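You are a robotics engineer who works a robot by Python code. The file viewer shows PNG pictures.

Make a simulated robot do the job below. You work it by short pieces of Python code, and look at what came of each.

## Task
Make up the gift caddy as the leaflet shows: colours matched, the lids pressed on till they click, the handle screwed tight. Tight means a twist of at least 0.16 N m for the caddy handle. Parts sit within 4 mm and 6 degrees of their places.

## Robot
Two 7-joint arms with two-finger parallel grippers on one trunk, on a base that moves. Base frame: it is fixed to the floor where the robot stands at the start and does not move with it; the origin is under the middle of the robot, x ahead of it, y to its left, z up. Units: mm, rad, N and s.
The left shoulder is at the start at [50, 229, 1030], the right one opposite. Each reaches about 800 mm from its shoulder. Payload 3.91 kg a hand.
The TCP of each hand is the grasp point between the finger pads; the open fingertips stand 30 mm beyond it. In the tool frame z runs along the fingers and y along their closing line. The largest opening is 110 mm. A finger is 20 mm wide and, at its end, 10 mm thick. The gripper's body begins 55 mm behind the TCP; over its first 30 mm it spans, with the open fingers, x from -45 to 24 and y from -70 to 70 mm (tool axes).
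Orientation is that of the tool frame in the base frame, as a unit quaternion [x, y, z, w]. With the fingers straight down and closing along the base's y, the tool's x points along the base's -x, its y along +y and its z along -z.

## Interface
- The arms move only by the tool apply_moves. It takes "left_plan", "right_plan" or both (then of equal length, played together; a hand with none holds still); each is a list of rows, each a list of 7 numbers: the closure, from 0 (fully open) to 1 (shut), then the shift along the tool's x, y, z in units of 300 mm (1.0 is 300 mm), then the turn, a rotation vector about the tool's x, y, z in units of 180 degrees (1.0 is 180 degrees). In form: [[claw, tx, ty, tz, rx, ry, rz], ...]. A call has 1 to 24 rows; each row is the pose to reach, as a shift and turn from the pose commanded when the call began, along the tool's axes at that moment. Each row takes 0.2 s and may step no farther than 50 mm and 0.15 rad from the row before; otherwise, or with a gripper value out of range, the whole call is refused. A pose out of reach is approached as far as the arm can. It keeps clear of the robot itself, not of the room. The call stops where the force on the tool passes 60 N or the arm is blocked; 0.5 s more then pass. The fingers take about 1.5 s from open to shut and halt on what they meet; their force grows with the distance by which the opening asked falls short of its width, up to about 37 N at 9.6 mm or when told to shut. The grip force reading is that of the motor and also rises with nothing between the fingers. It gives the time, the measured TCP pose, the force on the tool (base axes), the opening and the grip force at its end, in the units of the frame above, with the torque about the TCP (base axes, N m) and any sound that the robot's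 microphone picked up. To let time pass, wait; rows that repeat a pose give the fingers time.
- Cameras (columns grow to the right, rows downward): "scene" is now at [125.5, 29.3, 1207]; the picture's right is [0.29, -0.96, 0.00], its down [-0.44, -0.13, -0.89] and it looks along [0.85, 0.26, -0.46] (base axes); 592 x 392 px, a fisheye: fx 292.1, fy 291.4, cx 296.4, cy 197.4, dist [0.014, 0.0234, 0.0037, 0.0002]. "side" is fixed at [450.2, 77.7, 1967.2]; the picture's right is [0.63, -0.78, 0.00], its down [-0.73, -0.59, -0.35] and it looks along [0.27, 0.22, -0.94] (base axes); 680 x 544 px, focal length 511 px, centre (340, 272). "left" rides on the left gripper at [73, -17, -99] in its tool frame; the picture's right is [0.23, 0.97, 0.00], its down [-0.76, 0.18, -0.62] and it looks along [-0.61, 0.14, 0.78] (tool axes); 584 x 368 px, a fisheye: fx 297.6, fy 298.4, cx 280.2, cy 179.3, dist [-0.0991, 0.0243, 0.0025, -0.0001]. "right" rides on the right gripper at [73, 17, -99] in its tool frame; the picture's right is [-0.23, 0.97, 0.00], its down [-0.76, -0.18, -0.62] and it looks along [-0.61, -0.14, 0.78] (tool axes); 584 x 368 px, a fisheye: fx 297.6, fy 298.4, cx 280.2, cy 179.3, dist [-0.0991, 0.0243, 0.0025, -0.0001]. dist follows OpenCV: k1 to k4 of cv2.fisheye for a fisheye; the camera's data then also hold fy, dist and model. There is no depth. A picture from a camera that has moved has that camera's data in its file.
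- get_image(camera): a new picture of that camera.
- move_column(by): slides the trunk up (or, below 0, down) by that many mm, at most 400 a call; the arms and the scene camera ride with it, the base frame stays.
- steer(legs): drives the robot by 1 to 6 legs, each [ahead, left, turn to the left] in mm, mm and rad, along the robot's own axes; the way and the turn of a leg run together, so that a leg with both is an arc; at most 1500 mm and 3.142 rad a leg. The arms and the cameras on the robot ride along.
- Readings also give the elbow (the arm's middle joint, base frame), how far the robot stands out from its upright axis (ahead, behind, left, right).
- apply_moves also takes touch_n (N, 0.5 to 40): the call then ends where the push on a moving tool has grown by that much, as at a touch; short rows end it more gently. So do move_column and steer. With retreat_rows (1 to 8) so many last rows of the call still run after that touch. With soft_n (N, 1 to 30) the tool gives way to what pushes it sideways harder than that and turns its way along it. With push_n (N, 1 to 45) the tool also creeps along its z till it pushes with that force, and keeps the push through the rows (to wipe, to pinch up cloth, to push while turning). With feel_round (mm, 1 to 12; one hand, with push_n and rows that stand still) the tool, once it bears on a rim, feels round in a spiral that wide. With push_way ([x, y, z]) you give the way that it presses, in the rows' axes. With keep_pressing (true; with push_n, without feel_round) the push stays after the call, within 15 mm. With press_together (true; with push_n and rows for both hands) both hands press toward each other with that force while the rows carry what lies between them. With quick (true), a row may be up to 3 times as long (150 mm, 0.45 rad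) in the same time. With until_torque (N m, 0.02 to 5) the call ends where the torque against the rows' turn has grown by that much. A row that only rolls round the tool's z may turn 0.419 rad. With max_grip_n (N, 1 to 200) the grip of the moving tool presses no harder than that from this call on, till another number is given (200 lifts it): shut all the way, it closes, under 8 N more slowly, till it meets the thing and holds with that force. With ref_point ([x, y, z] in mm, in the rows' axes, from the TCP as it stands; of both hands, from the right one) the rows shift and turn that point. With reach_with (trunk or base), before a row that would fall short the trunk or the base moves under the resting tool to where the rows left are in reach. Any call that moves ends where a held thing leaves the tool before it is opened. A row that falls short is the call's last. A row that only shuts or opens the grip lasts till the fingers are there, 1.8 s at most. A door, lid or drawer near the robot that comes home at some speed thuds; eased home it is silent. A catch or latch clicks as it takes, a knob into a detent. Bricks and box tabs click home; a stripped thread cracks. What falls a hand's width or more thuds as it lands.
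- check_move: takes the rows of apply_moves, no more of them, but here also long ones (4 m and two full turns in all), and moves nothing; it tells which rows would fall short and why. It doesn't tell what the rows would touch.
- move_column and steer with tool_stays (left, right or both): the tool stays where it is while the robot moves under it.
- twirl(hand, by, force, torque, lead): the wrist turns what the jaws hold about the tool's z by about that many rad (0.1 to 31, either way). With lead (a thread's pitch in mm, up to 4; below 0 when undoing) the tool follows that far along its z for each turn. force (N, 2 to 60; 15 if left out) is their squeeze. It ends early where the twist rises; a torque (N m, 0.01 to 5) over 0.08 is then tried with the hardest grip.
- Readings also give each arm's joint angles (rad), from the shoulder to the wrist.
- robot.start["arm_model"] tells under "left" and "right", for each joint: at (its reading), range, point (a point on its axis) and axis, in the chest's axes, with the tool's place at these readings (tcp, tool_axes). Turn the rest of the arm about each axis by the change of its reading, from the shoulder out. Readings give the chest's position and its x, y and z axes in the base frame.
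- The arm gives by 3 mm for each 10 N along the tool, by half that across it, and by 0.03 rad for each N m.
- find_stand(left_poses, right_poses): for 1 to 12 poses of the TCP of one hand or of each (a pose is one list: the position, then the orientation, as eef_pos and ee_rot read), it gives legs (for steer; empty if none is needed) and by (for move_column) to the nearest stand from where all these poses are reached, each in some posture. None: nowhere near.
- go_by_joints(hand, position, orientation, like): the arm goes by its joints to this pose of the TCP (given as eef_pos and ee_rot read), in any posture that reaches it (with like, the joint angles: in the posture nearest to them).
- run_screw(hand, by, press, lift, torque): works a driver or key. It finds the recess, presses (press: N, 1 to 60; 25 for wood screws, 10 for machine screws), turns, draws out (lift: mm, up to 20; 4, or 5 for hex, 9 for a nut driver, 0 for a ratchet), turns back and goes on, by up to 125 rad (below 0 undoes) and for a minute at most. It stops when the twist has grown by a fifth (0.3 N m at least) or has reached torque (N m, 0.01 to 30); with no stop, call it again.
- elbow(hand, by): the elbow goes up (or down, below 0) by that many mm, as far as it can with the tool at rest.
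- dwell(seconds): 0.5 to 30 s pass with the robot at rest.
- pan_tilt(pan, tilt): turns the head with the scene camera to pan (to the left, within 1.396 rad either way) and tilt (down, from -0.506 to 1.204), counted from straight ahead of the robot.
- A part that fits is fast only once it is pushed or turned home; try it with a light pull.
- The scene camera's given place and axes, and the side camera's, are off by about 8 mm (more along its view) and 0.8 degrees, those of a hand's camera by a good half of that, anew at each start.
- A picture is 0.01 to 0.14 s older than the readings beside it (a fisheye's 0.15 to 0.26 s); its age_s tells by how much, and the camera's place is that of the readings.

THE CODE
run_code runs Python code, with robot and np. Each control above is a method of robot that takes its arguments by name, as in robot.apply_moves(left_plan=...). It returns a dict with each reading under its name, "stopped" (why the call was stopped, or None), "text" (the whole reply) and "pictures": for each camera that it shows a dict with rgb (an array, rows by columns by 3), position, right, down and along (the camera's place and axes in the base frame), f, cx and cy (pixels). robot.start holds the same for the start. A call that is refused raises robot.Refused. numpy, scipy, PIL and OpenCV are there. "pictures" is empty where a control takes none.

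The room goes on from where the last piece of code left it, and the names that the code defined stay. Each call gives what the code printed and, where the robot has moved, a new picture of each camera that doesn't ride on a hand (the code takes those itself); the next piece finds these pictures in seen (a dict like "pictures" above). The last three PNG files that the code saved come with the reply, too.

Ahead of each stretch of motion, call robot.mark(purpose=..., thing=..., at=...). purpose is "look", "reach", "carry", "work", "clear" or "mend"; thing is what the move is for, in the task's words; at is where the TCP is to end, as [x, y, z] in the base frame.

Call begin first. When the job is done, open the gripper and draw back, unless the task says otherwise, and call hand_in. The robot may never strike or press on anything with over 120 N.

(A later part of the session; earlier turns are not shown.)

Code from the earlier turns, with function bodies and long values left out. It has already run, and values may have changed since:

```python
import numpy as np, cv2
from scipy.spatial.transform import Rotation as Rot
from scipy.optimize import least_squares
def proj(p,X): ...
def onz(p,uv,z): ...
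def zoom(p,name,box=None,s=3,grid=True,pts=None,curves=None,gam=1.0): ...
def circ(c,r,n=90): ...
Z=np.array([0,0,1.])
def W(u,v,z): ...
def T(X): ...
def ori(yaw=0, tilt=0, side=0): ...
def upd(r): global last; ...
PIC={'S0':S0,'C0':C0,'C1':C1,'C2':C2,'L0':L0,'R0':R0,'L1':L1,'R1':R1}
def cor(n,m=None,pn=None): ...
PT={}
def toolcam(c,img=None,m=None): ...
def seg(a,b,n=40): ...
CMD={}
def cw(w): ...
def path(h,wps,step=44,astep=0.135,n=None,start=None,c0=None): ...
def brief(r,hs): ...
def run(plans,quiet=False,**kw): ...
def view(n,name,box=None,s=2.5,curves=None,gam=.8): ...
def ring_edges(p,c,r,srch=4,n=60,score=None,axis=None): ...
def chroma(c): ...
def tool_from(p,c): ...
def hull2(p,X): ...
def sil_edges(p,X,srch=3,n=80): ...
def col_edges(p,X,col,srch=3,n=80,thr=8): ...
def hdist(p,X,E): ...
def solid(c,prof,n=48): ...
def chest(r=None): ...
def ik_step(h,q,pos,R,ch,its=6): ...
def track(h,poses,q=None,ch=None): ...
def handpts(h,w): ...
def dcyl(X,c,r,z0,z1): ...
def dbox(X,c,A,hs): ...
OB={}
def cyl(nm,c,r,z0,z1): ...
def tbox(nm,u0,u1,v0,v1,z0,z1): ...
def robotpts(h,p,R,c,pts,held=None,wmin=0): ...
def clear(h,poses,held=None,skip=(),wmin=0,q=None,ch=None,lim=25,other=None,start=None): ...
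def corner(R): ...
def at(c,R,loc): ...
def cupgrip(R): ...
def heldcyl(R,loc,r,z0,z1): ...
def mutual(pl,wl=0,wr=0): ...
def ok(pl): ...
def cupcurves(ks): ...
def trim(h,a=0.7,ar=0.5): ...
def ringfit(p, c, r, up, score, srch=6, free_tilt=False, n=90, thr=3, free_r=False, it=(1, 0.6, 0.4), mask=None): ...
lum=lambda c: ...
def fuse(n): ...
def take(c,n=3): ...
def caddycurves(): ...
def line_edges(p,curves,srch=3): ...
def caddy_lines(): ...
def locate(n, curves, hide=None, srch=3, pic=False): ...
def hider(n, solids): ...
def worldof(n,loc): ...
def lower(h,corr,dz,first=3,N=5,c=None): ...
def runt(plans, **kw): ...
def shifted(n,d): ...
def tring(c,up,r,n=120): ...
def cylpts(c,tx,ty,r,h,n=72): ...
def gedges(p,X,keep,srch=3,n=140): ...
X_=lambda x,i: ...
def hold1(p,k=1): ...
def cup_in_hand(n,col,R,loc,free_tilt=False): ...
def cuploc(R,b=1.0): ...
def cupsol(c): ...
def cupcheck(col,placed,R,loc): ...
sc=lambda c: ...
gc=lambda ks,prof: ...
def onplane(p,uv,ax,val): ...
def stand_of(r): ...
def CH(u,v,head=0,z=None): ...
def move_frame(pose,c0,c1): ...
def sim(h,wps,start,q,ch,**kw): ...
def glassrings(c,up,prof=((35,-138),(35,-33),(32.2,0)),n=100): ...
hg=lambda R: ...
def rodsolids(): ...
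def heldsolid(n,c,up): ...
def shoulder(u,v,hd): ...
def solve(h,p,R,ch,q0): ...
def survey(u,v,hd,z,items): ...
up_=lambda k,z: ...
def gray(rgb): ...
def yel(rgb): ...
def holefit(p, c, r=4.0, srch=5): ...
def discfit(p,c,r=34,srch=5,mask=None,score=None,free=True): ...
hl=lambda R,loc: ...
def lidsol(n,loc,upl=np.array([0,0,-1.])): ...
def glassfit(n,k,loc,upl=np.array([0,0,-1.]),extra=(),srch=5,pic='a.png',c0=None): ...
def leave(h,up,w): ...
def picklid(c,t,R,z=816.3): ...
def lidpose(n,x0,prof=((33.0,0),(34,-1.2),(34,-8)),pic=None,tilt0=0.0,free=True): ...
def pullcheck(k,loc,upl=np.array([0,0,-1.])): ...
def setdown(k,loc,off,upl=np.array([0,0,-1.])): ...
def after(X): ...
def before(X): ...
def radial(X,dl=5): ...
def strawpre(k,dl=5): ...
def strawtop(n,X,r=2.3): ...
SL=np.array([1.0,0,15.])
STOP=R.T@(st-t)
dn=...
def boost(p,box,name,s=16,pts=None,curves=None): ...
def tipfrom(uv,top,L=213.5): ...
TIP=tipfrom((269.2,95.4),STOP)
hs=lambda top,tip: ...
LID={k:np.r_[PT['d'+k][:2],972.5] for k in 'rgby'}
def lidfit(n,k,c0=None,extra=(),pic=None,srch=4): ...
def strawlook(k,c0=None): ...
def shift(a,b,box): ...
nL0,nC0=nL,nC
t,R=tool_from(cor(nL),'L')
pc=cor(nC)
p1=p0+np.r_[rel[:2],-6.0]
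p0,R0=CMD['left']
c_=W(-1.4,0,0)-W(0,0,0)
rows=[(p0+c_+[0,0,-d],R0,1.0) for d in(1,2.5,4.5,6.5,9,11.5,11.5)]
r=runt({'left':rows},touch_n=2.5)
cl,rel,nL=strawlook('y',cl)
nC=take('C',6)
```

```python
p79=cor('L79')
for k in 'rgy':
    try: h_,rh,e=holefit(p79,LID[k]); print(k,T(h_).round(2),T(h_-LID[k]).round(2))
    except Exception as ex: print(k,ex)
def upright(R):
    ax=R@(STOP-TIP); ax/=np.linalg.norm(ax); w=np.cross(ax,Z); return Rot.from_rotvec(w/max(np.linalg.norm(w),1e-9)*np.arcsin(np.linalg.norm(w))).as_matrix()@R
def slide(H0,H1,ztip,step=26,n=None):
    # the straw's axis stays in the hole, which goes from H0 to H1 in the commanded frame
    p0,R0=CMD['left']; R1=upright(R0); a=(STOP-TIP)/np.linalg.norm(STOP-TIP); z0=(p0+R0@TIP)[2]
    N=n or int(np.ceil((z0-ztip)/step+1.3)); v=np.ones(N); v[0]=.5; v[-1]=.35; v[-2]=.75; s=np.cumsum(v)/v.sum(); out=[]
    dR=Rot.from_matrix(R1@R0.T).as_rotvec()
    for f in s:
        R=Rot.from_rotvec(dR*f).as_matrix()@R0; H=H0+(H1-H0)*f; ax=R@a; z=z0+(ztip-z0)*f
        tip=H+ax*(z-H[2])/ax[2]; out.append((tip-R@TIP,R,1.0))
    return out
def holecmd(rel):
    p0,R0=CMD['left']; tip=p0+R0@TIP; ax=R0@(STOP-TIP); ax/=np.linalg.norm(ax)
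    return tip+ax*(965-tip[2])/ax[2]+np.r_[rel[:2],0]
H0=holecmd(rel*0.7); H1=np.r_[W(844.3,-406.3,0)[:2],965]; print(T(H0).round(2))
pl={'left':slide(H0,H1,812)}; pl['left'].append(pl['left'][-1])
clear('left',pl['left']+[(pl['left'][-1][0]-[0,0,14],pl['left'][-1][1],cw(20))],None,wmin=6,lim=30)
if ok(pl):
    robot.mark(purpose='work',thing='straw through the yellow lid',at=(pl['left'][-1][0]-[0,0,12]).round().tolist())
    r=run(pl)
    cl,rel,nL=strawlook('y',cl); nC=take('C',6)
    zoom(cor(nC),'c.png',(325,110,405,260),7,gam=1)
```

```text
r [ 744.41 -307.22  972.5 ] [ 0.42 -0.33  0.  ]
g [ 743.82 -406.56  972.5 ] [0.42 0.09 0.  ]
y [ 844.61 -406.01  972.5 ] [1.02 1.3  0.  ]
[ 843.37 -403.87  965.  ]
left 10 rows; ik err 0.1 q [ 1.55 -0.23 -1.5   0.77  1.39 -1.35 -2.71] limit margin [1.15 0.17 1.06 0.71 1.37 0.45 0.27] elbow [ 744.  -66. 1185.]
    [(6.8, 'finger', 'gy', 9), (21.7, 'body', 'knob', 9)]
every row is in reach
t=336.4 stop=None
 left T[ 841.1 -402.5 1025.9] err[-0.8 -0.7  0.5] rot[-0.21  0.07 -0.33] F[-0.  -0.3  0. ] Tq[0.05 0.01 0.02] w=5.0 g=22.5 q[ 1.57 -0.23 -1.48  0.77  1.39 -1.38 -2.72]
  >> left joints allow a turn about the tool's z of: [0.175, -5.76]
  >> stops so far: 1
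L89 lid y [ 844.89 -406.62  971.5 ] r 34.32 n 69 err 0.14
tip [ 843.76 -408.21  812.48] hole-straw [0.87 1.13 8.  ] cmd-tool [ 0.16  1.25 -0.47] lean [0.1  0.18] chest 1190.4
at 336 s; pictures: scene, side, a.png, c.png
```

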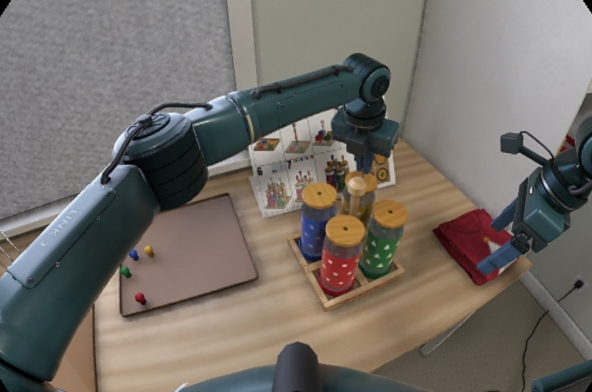

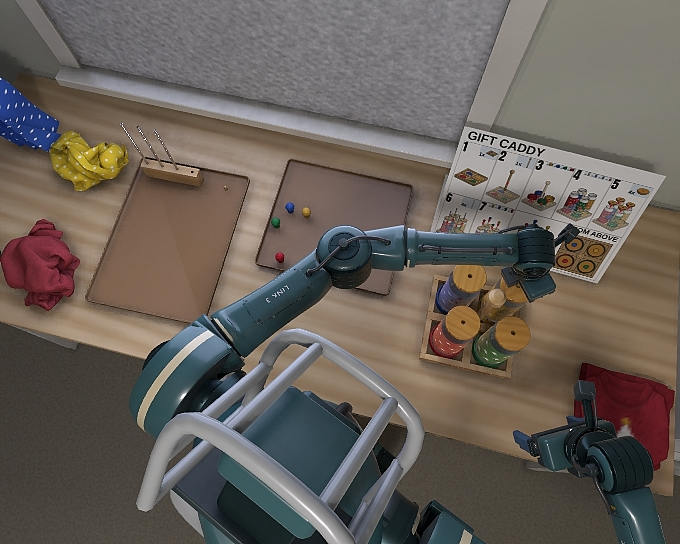

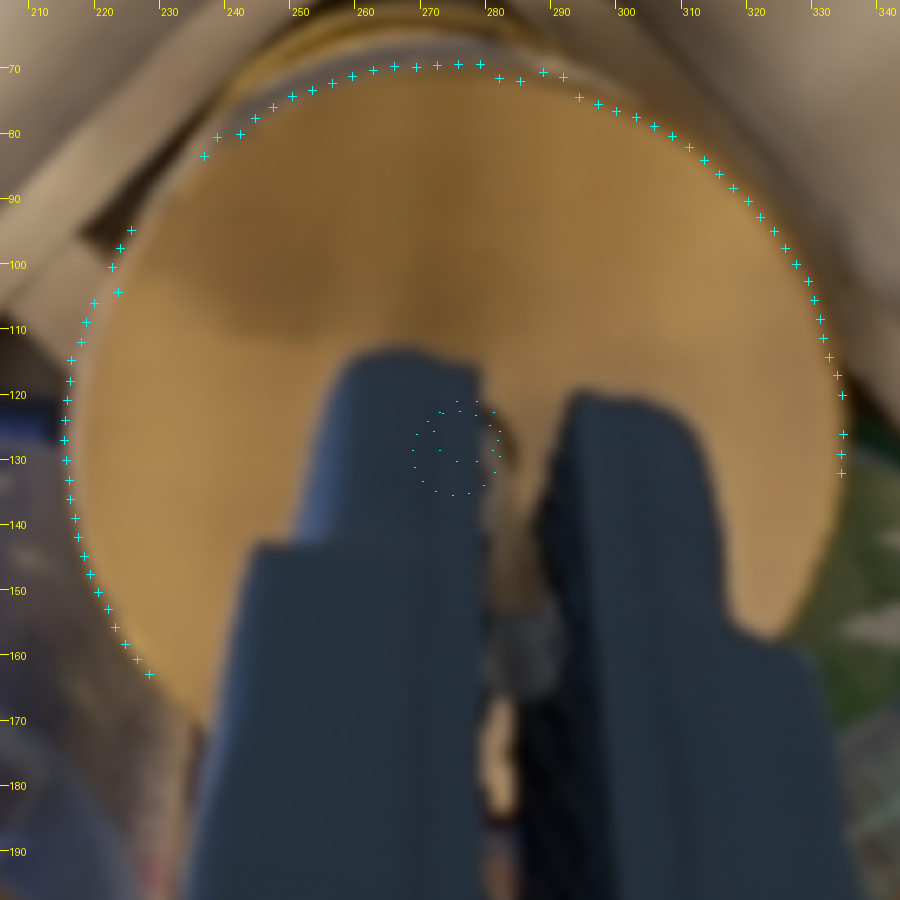

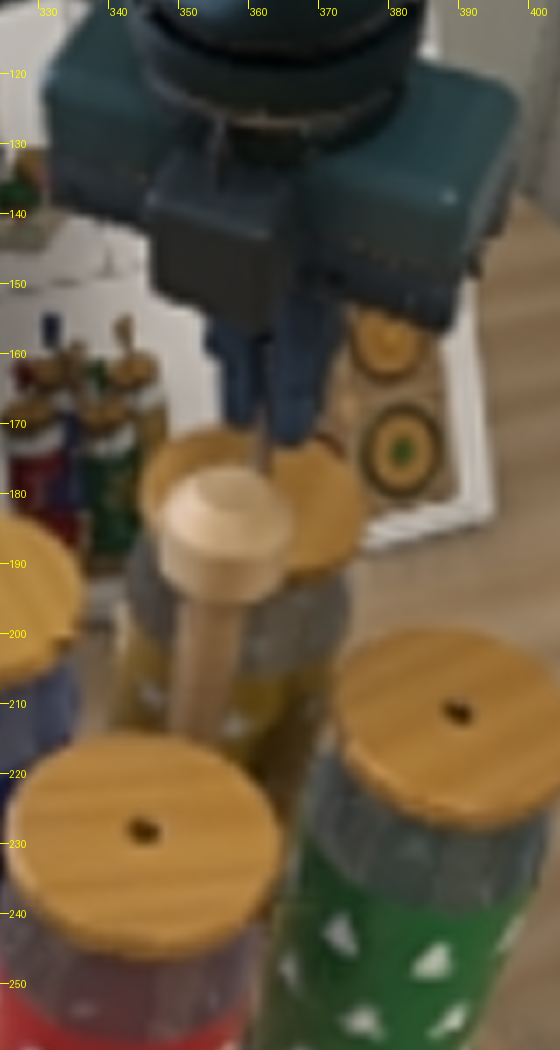

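```python
pl={'left':lower('left',rel*0.6,18,first=4,N=6)}
r=runt(pl,touch_n=3)
cl,rel,nL=strawlook('y',cl)
p=cor(nL); t,R=tool_from(p,'L'); tc=toolcam('L',PIC[nL])
zoom(tc,'b.png',(255,130,315,185),12,curves=[proj(tc,tring(STOP,dn,3,20))],gam=.55)
print('top',T(t+R@STOP).round(1))
```

```text
t=337.9 stop=stopped in row 5 (left hand): the force on the tool changed by as much as was asked; the commanded pose now lies on the row's line, as far along as the tool got
 left T[ 841.8 -401.  1016.8] err[-0.6  0.2  9.4] rot[-0.21  0.07 -0.33] F[ 0.9 -0.1  1.4] Tq[ 0.03  0.01 -0.02] w=5.0 g=22.0 q[ 1.55 -0.22 -1.48  0.78  1.38 -1.36 -2.71]
  >> left joints allow a turn about the tool's z of: [0.175, -5.76]
  >> stops so far: 1
  >> stopped in row 5 (left hand): the force on the tool changed by as much as was asked; the commanded pose now lies on the row's line, as far along as the tool got
L90 lid y [ 844.54 -405.98  971.5 ] r 34.20 n 63 err 0.12
tip [ 844.25 -406.83  803.85] hole-straw [0.11 0.25 8.  ] cmd-tool [ 0.32  0.39 -0.93] lean [0.06 0.22] chest 1190.3
top [ 844.5 -406.  1017.3]
at 338 s; pictures: scene, side, a.png, b.png
```

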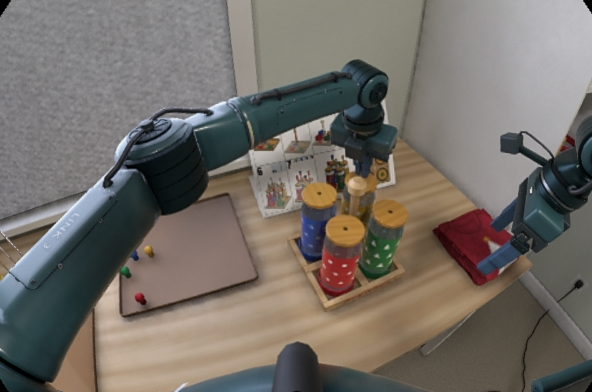

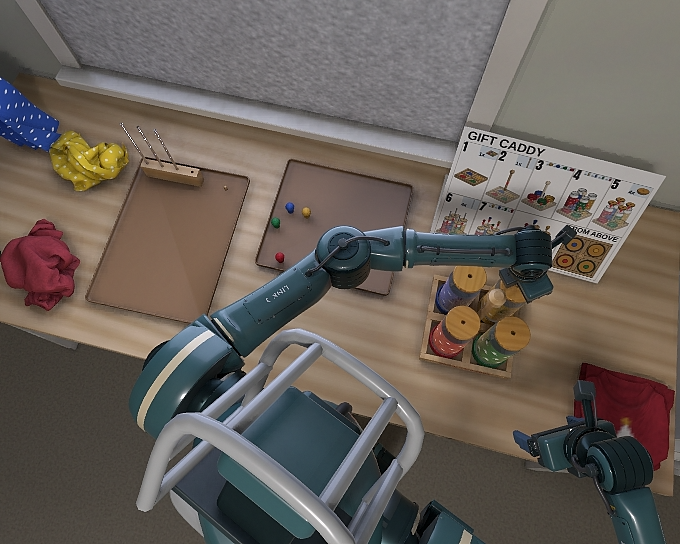

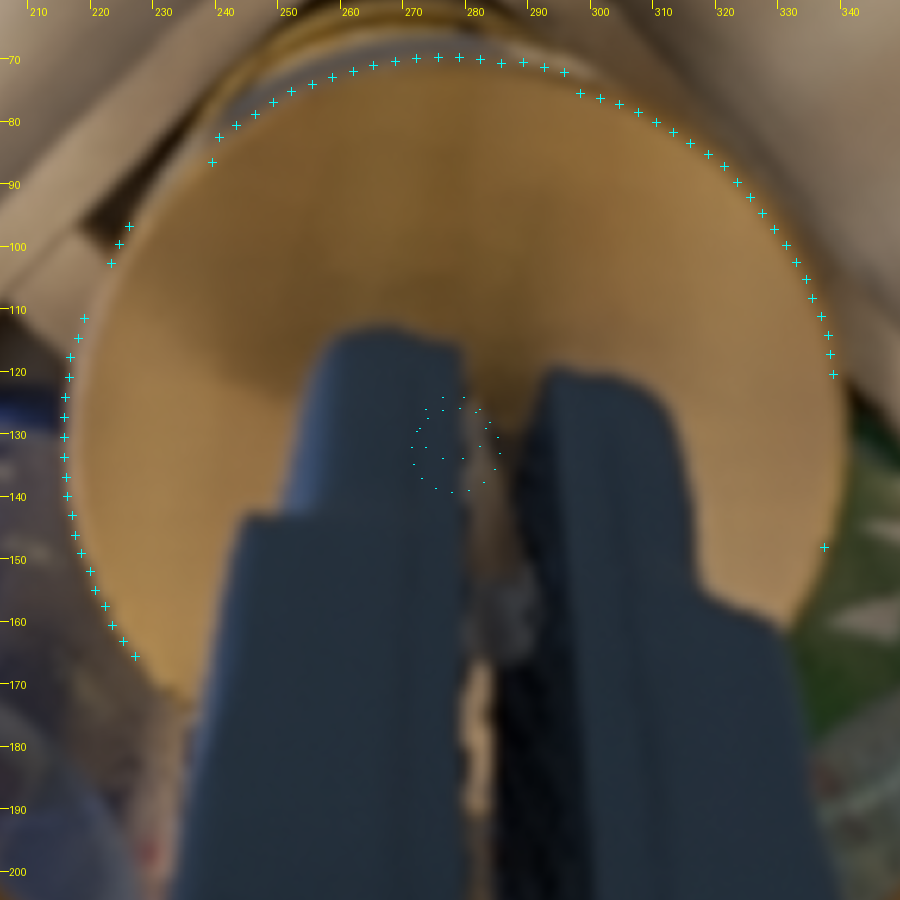

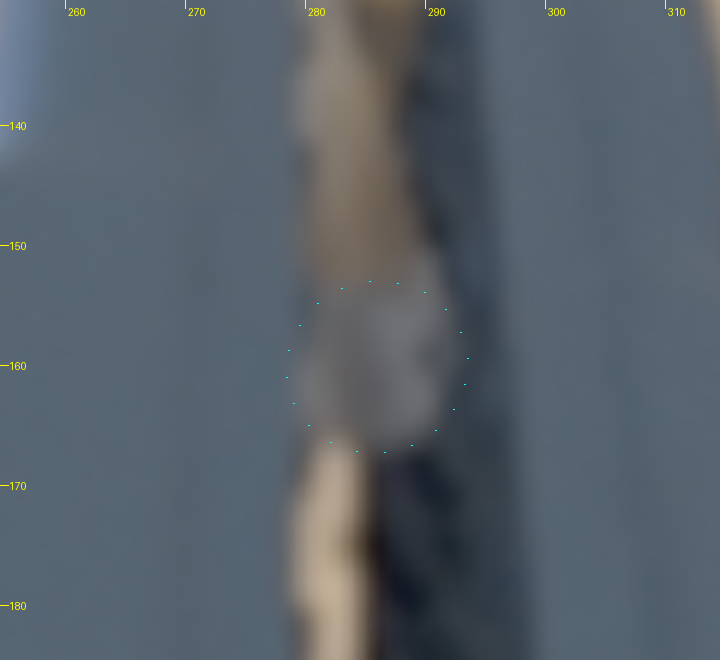

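```python
def go_next_straw(k,cell,z_up=62):
    p0,R0=CMD['left']; pre,Rs=strawpre(k)
    wl=[(p0+[0,0,z_up],R0,cw(22),22),(pre+W(-28,-70,18)-W(0,0,0),Rs,cw(24),50),(pre,Rs,cw(22),0)]
    pl={'left':path('left',wl,step=48,c0=cw(22))}; pl['left'].append(pl['left'][-1])
    clear('left',pl['left']+[(pre-[0,0,44],Rs,cw(18))],lim=30); return pl,pre,Rs
cyl('sy',LID['y'][:2],7,972,1018)
pl,pre,Rs=go_next_straw('s2','y')
if ok(pl):
    robot.mark(purpose='clear',thing='straw in the yellow glass',at=(CMD['left'][0]+[0,0,62]).round().tolist())
    r=run({'left':[(*CMD['left'],cw(22))]*2}); assert last['left_width']>18
    n=take('L',6); tc=toolcam('L',PIC[n]); zoom(tc,'b.png',(215,70,345,200),7,curves=[proj(tc,tring(STOP,dn,3,20))],gam=.6)
```

```text
left 23 rows; ik err 0.0 q [ 1.48  1.46 -1.49  1.1   1.39 -1.33 -2.46] limit margin [1.32 0.17 1.07 0.61 1.44 0.38 0.28] elbow [ 679.  393. 1187.]
    [(1.6, 'finger', 'sy', 0), (5.5, 'finger', 's2', 22), (11.1, 'finger', 's3', 22), (24.3, 'finger', 'gy', 0)]
every row is in reach
t=338.6 stop=None
 left T[ 841.8 -401.  1016.8] err[-0.6  0.2  0.5] rot[-0.21  0.07 -0.33] F[ 0.3  0.1 -0.6] Tq[ 0.01  0.02 -0.02] w=21.9 g=0.1 q[ 1.55 -0.22 -1.48  0.78  1.38 -1.36 -2.71]
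  >> left joints allow a turn about the tool's z of: [0.175, -5.76]
  >> stops so far: 1
at 339 s; pictures: scene, side, b.png
```

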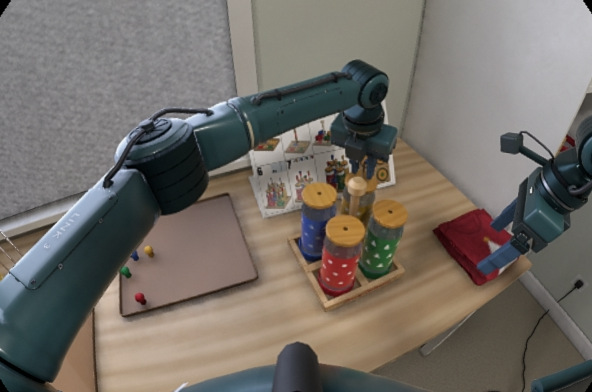

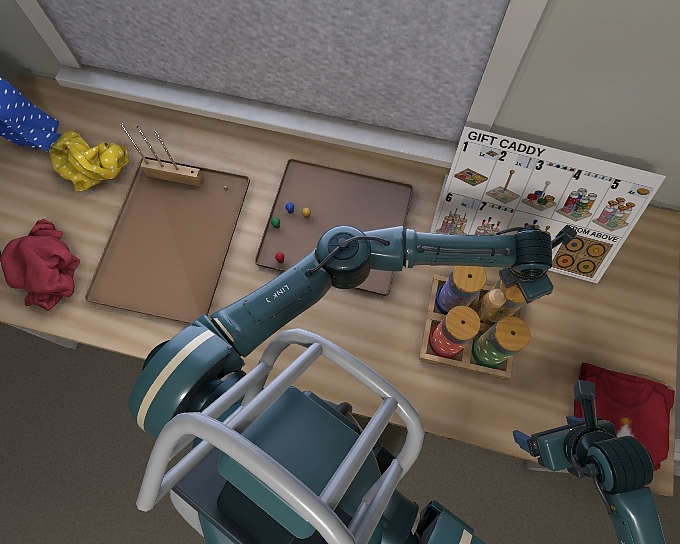

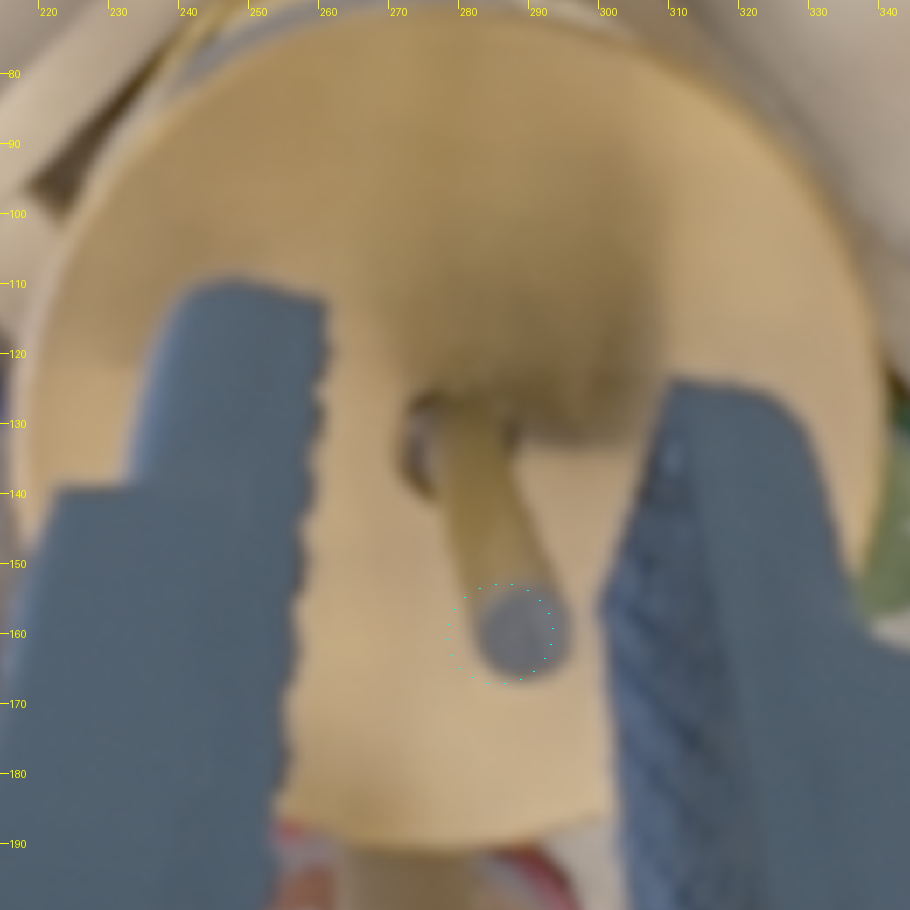

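```python
def strawapproach(k,pl):
    robot.mark(purpose='reach',thing='next straw',at=np.r_[PT[k][:2],999].round().tolist())
    r=run(pl); assert not r['stopped']
    n=take('L',4); p=cor(n); t,R=tool_from(p,'L'); st,r_,e,E=strawtop(n,PT[k]+W(0.6,0.6,0)-W(0,0,0))
    print('straw',T(st).round(2),'r %.2f e %.2f'%(r_,e),'cmd-tool',T(CMD['left'][0]-t).round(2))
    zoom(p,'a.png',(215,60,335,190),7,pts=E); return st,t,R,r_,e
def strawgrasp(k,st,t,Rs):
    global STOP,TIP
    g=at(np.r_[st[:2],984.5],Rs,SL)+0.8*(CMD['left'][0]-t)
    pl={'left':path('left',[(g,Rs,cw(17),0)],step=20)}; pl['left'].append(pl['left'][-1])
    assert ok(pl); r=run(pl); assert not r['stopped']
    n=take('L',4); p=cor(n); t,R=tool_from(p,'L'); st,r_,e,E=strawtop(n,st); loc=R.T@(st-t); off=loc-(SL+14*R.T@Z); print('top in tool',loc.round(2),'off',off.round(2),'r %.2f e %.2f'%(r_,e))
    zoom(p,'b.png',(215,60,335,190),7,pts=E)
    assert np.abs(off[:2]).max()<3.5 and abs(r_-2.2)<0.5
    p0,R0=CMD['left']; sh=R0@np.array([0.5*off[0],0.8*(off[1]+0.1),0]); sh[2]=0; p1=p0+sh
    r=run({'left':[(p1,R0,cw(12)),(p1,R0,1.0)]},max_grip_n=22); assert 3<last['left_width']<8
    n=take('L',4); p=cor(n); t,R=tool_from(p,'L'); st,r_,e,E=strawtop(n,st); STOP=R.T@(st-t); STOP[1]=0.3; print('top in tool',STOP.round(2))
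    TIP=STOP-213.5*(R0.T@Z); OB.pop(k,None)
    return p1,R0
def strawlift(p1,R0,cell,name):
    pl={'left':path('left',[(p1+[0,0,64],R0,1.0,8),(p1+W(-22,-42,85)-W(0,0,0),R0,1.0,0)],step=26)}
    assert ok(pl); robot.mark(purpose='carry',thing='straw for the %s glass'%name,at=np.r_[LID[cell][:2],1017].round().tolist())
    r=run(pl); assert not r['stopped']
    n=take('L',10); tc=toolcam('L',PIC[n]); a=(STOP-TIP)/213.5
    boost(tc,(245,75,290,120),'c.png',20,curves=[proj(tc,tring(TIP,a,3,16))]); print('tip model',proj(tc,TIP[None]).round(2)); return n
st,t,R,r_,e=strawapproach('s2',pl)
if abs(r_-2.1)<0.5 and e<0.2:
    p1,R0=strawgrasp('s2',st,t,Rs); nL=strawlift(p1,R0,'g','green')
```

```text
t=343.5 stop=None
 left T[1023.9  427.1 1042.4] err[ 1.2 -0.5 -0.2] rot[-0.05 -0.   -0.15] F[-0.  -0.5 -0.1] Tq[-0.01  0.03 -0.02] w=23.0 g=0.1 q[ 1.5   1.44 -1.36  1.09  1.33 -1.46 -2.49]
  >> left joints allow a turn about the tool's z of: [0.524, -5.411]
  >> stops so far: 1
straw [1027.56  431.99  998.59] r 1.99 e 0.08 cmd-tool [-1.66 -0.3  -0.52]
every row is in reach
t=344.8 stop=None
 left T[1022.1  428.7  997.5] err[ 0.  -0.1 -0.7] rot[ 0.07 -0.11 -0.14] F[-0.   0.2 -0.5] Tq[-0.01 -0.    0.  ] w=17.6 g=0.1 q[ 1.39  1.46 -1.4   1.1   1.38 -1.33 -2.46]
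  >> left joints allow a turn about the tool's z of: [0.524, -5.411]
  >> stops so far: 1
top in tool [5.41 0.75 0.38] off [ 0.54  0.77 -1.16] r 2.33 e 0.08
t=345.7 stop=None
 left T[1022.5  428.6  997.4] err[-0.2  0.2 -0.8] rot[ 0.07 -0.11 -0.14] F[-0.5  0.6  0.1] Tq[ 0.02 -0.01  0.  ] w=4.9 g=25.5 q[ 1.39  1.45 -1.4   1.1   1.38 -1.33 -2.46]
  >> left joints allow a turn about the tool's z of: [0.524, -5.411]
  >> stops so far: 1
top in tool [5.5 0.3 0.3]
every row is in reach
t=347.4 stop=None
 left T[1001.3  384.9 1082.8] err[ 0.6 -1.5 -0.4] rot[ 0.07 -0.11 -0.14] F[-0.7  0.2 -0.5] Tq[-0.    0.01 -0.03] w=4.9 g=23.1 q[ 1.52  1.5  -1.27  1.32  1.3  -1.61 -2.35]
  >> left joints allow a turn about the tool's z of: [0.524, -5.236]
  >> stops so far: 1
tip model [[269.53  95.59]]
at 347 s; pictures: scene, side, a.png, b.png, c.png
```

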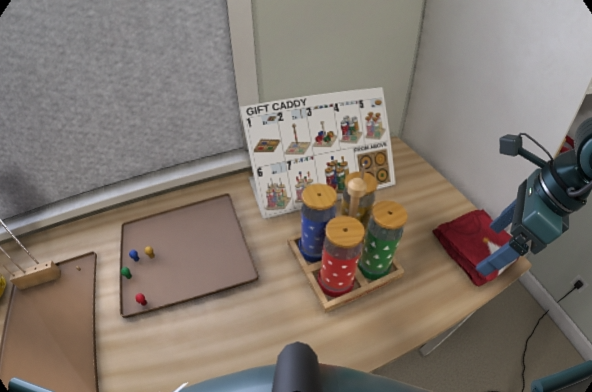

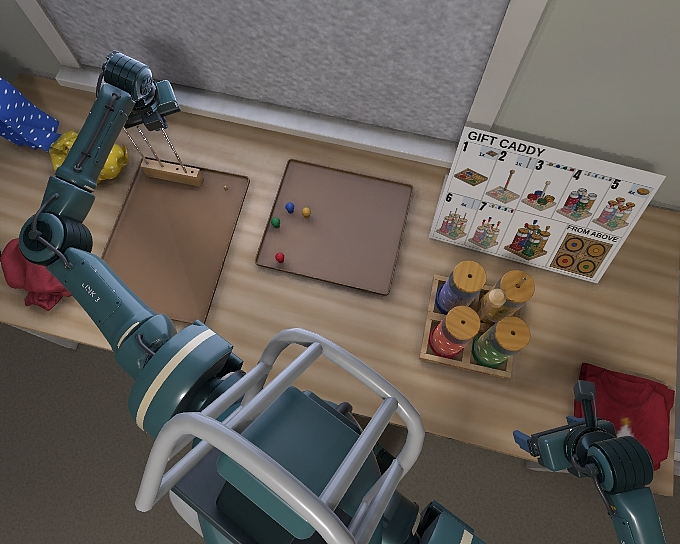

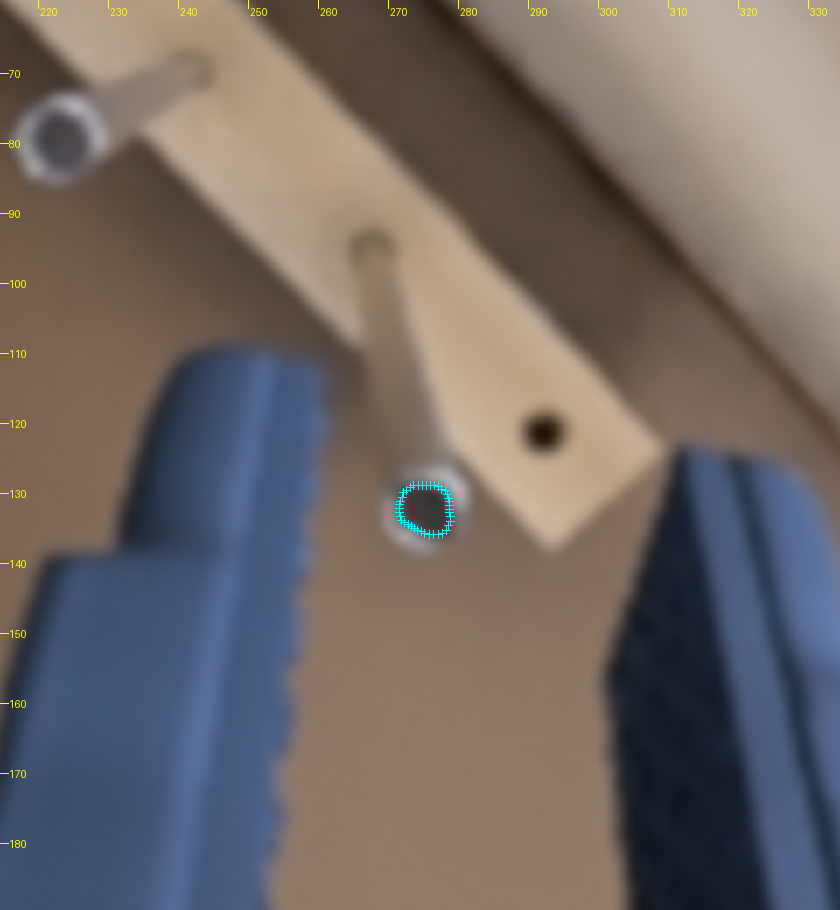

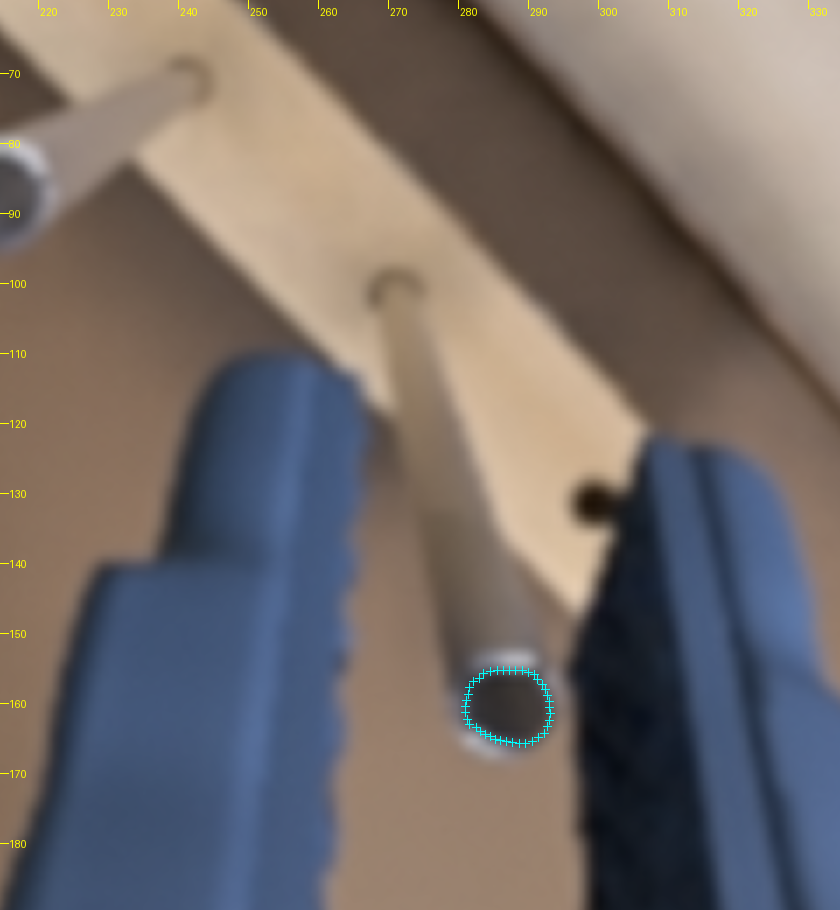

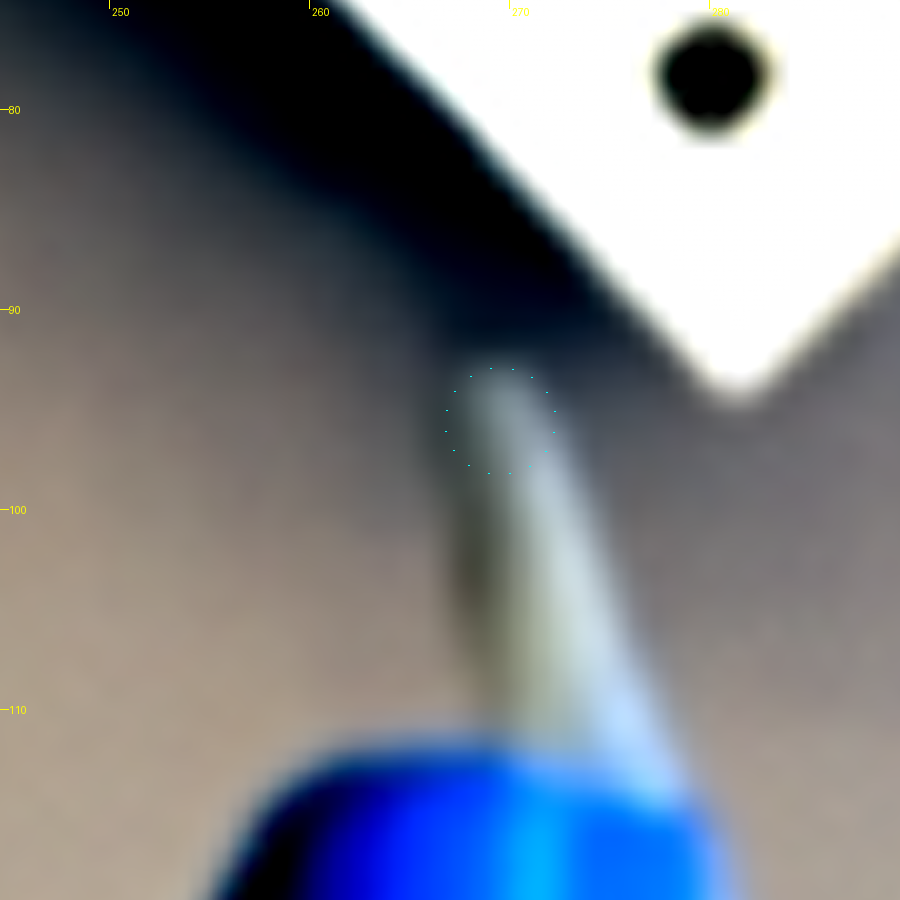

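```python
TIP=tipfrom((269.4,95.3),STOP)
LID['g']=W(743.8,-406.5,972.5); LID['r']=W(744.3,-307.2,972.5); LID['y']=W(844.6,-406.3,972.5); LID['b']=W(844.2,-306.9,972.5)
def strawcarry(k,mid,aim,tilt=-16,dl=3):
    R=ori(radial(LID[k],dl),tilt); wl=[]
    for X,bl in mid:
        Rm=ori(radial(X,5),-16); wl.append((at(X,Rm,TIP),Rm,1.0,bl))
    tgt=LID[k]+W(*aim,0)-W(0,0,0)
    wl+=[(at(tgt+W(0,40,21)-W(0,0,0),R,TIP),R,1.0,15),(at(tgt+[0,0,7],R,TIP),R,1.0,0)]
    pl={'left':path('left',wl,step=44)}; pl['left']+=[pl['left'][-1]]*2
    clear('left',pl['left'],hs(STOP,TIP),wmin=6,lim=35); mutual(pl,6,0); return pl
pl=strawcarry('g',[(W(880,120,940),120),(W(748,-205,1000),60)],(-1,2),tilt=-17)
if ok(pl):
    r=run(pl); assert not r['stopped']
    cl,rel,nL=strawlook('g'); nC=take('C',6); t,R=tool_from(cor(nL),'L')
    view(nC,'b.png',(355,160,425,245),12,[np.array([t+R@TIP]),circ(LID['g'],34)])
```

```text
left 23 rows; ik err 0.0 q [ 1.83 -0.24 -1.28  1.    1.51 -1.65 -2.58] limit margin [1.13 0.16 1.28 0.4  1.18 0.09 0.42] elbow [ 732.  -62. 1276.]
    [(6.5, 'held', 'gg', 22), (21.6, 'held', 'gr', 18), (32.7, 'held', 'knob', 18)]
between the arms (78, 'body', 'cam', 22)
every row is in reach
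t=352.2 stop=None
 left T[ 737.6 -396.4 1192.8] err[-1.1 -0.4  1.2] rot[-0.29 -0.05 -0.29] F[ 0.9 -0.3  0.3] Tq[ 0.01 -0.05  0.  ] w=5.0 g=22.7 q[ 1.9  -0.22 -1.38  1.    1.63 -1.58 -2.58]
  >> left joints allow a turn about the tool's z of: [0.349, -5.585]
  >> stops so far: 1
L96 lid g [ 744.4  -405.28  971.5 ] r 33.87 n 66 err 0.44
tip [ 741.82 -405.82  980.55] hole-straw [ 2.58  0.54 -8.05] cmd-tool [ 0.95  0.38 -1.01] lean [-0.53  1.19] chest 1192.6
at 352 s; pictures: scene, side, a.png, b.png
```

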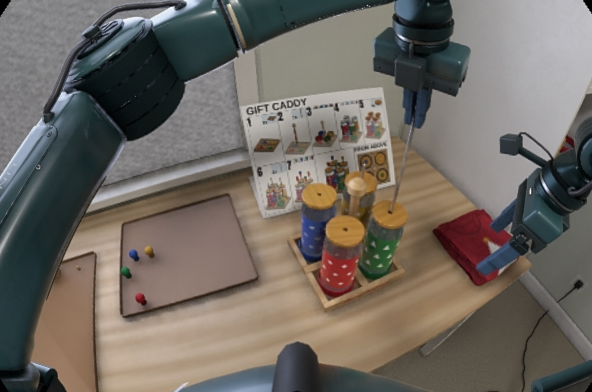

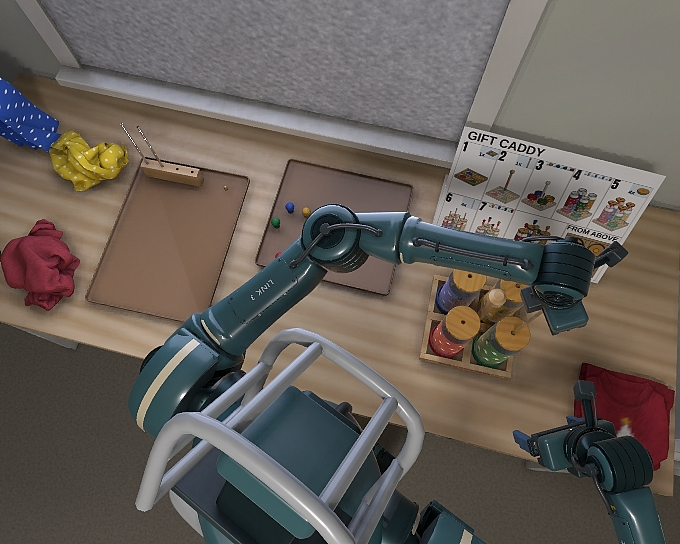

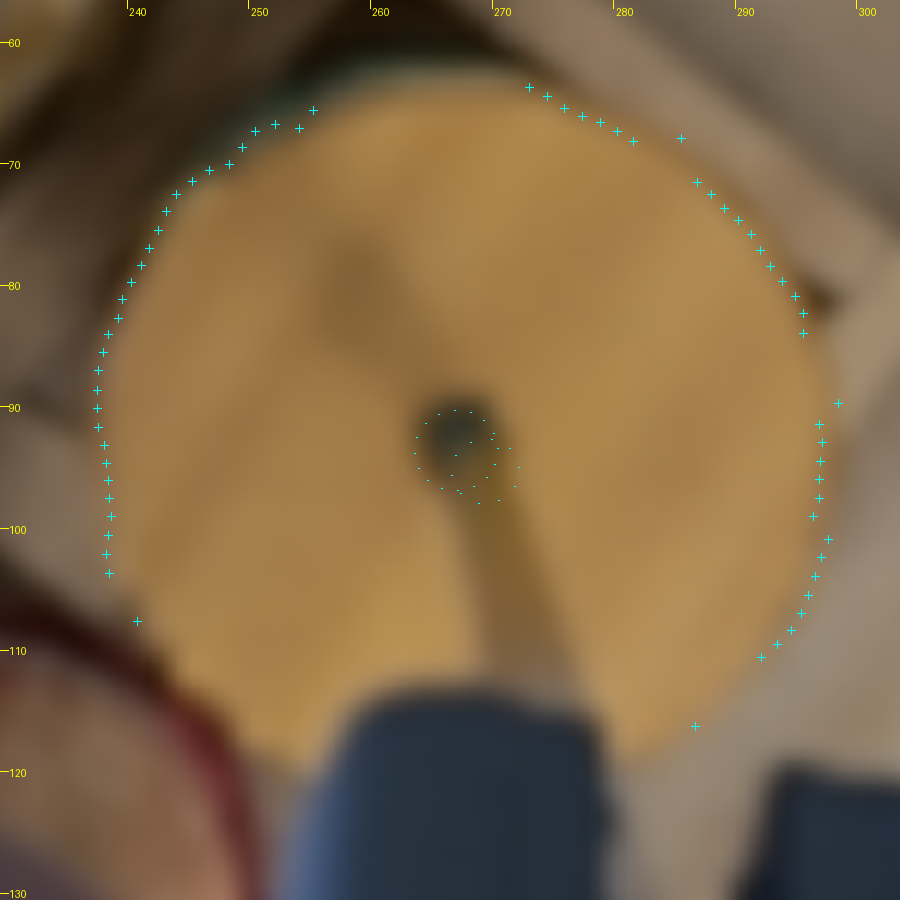

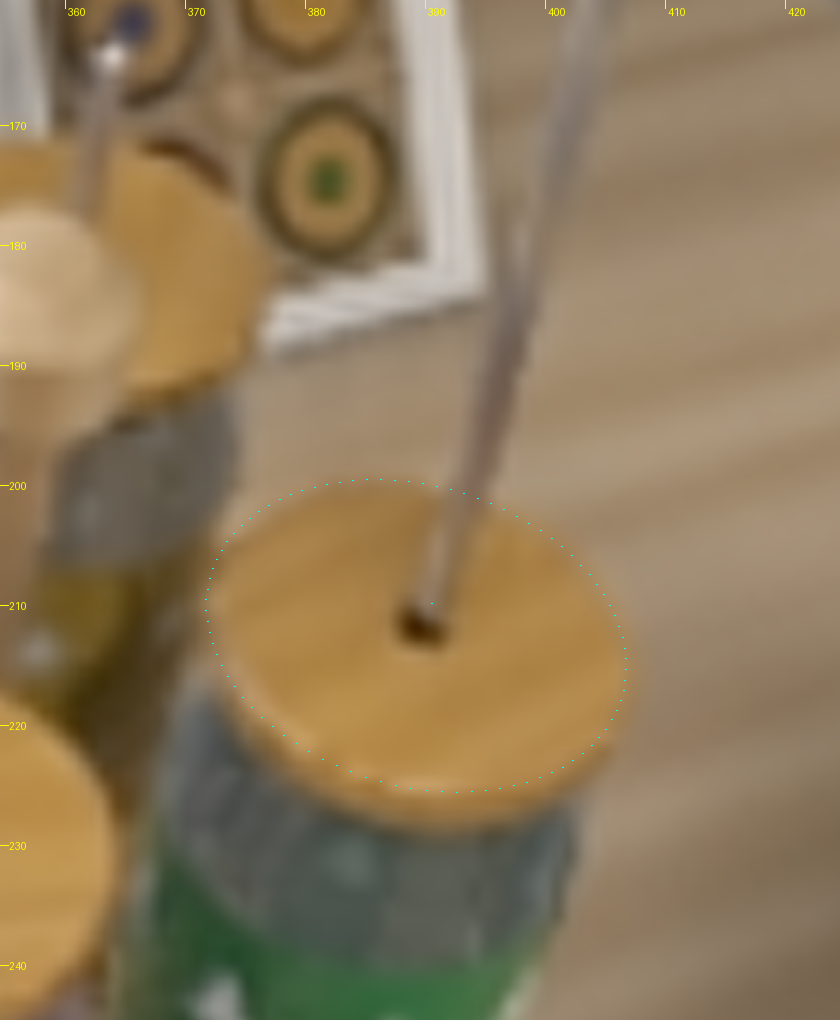

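```python
def lidfit(n,k,c0=None,extra=(),pic=None,srch=4):
    p=cor(n); hd=hider(n,rodsolids()+list(extra)); c=(LID[k] if c0 is None else c0)-[0,0,2.0]
    for sr in(srch,3,2):
        E,g,ci,co,ok_=ring_edges(p,c,34,sr,120,yel); ok_&=~hd(E); ok_&=g>0.3*np.median(g[ok_])
        X=onz(p,E[ok_],c[2]); f=lambda y:np.r_[np.linalg.norm(X[:,:2]-y[:2],axis=1)-y[2],(y[2]-34.1)*3]
        s=least_squares(f,np.r_[c[:2],34],loss='cauchy',f_scale=0.25); c[:2]=s.x[:2]
    print(n,'lid',k,T(c).round(2),'r %.2f'%s.x[2],'n',ok_.sum(),'err %.2f'%np.median(abs(s.fun)),'hole px',proj(p,(c+[0,0,2])[None])[0].round(1))
    return c+[0,0,2.0],E[ok_]
for n_ in('L86','L87','L88'): lidfit(n_,'y')
cl,rel,nL=strawlook('g')
p=cor(nL); t,R=tool_from(p,'L'); hb=onz(p,np.array([[267.0,92.9]]),972.5)[0]; rel2=hb-(t+R@TIP); print('by the dark spot',T(rel2).round(2))
```

```text
L86 lid y [ 844.13 -406.59  970.5 ] r 34.77 n 82 err 0.19 hole px [266.6  95.7]
L87 lid y [ 843.79 -405.19  970.5 ] r 34.63 n 78 err 0.17 hole px [270.8  96. ]
L88 lid y [ 843.74 -405.39  970.5 ] r 34.53 n 80 err 0.21 hole px [269.6  95.8]
L97 lid g [ 743.89 -406.18  970.5 ] r 34.23 n 85 err 0.15 hole px [267.9  93.3]
tip [ 741.82 -405.82  980.55] hole-straw [ 2.07 -0.36 -8.05] cmd-tool [ 0.95  0.38 -1.01] lean [-0.53  1.19] chest 1192.6
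by the dark spot [ 393.67  790.16 -132.89]
at 352 s; pictures: a.png
```

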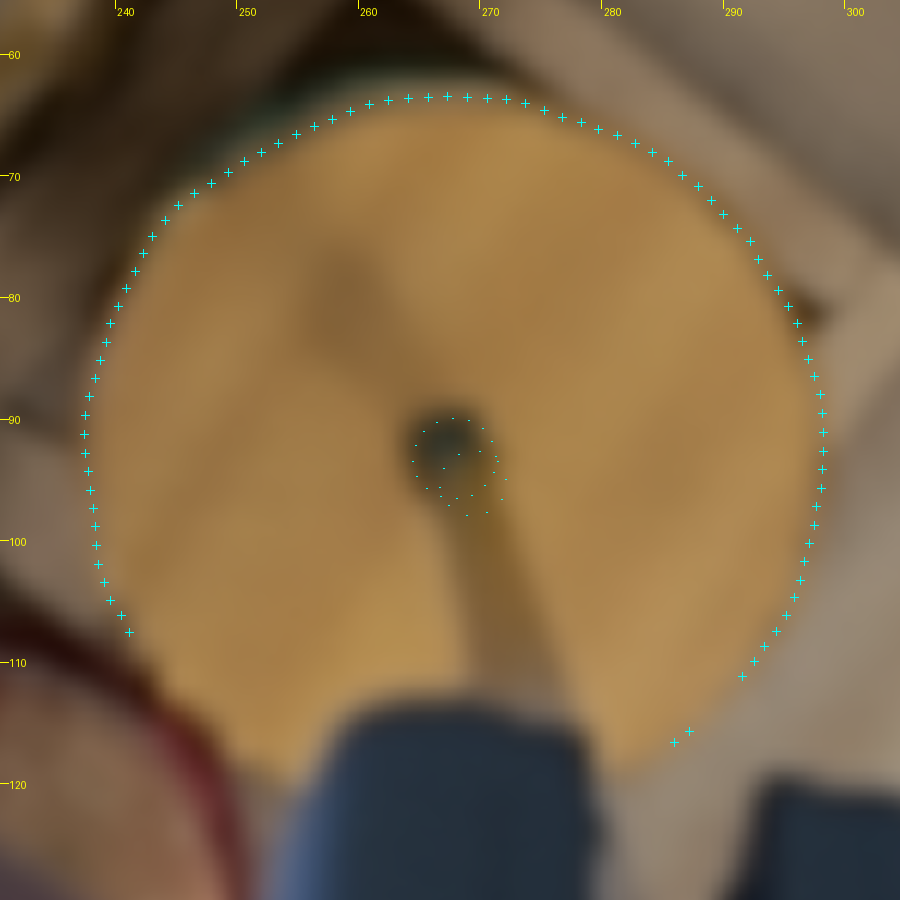

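```python
def enter(c_,depths=(1,3,5,7,9.5,12.5,15,15)):
    p0,R0=CMD['left']; c_=np.r_[c_[:2],0]
    return runt({'left':[(p0+c_+[0,0,-d],R0,1.0) for d in depths]},touch_n=2.5)
def insert(k,rel,H1):
    H0=holecmd(rel*0.7); pl={'left':slide(H0,np.r_[H1[:2],965],811)}; pl['left'].append(pl['left'][-1])
    clear('left',pl['left']+[(pl['left'][-1][0]-[0,0,8],pl['left'][-1][1],cw(20))],None,wmin=6,lim=25)
    assert ok(pl); r=run(pl); assert not r['stopped']
    cl,rel,n=strawlook(k)
    r=runt({'left':lower('left',np.clip(rel*0.6,-1.5,1.5),12,first=3,N=4)},touch_n=3)
    cl,rel,n=strawlook(k,cl); t,R=tool_from(cor(n),'L'); print('top',T(t+R@STOP).round(1))
    return r
robot.mark(purpose='work',thing='straw through the green lid',at=np.r_[LID['g'][:2],1017].round().tolist())
r=enter(W(1.8,-0.4,0)-W(0,0,0))
cl,rel,nL=strawlook('g',cl); nC=take('C',6); t,R=tool_from(cor(nL),'L')
view(nC,'b.png',(355,160,425,245),12,[np.array([t+R@TIP]),circ(LID['g'],34)])
tc=toolcam('L',PIC[nL]); zoom(tc,'c.png',(255,130,315,185),10,curves=[proj(tc,tring(STOP,(STOP-TIP)/213.5,3,20))],gam=.55)
```

```text
t=354.0 stop=None
 left T[ 739.3 -397.6 1176.8] err[-1.3 -1.1  0.2] rot[-0.29 -0.03 -0.15] F[0.1 0.3 0.3] Tq[0.01 0.02 0.  ] w=5.0 g=23.1 q[ 1.87 -0.22 -1.4   1.03  1.61 -1.56 -2.57]
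  >> left joints allow a turn about the tool's z of: [0.349, -5.585]
  >> stops so far: 1
L98 lid g [ 743.07 -406.44  970.5 ] r 34.12 n 78 err 0.18 hole px [270.   96.6]
tip [ 743.83 -406.76  965.28] hole-straw [-0.76  0.31  7.22] cmd-tool [ 0.6   1.08 -0.75] lean [-0.49  1.15] chest 1192.6
at 354 s; pictures: scene, side, a.png, b.png, c.png
```

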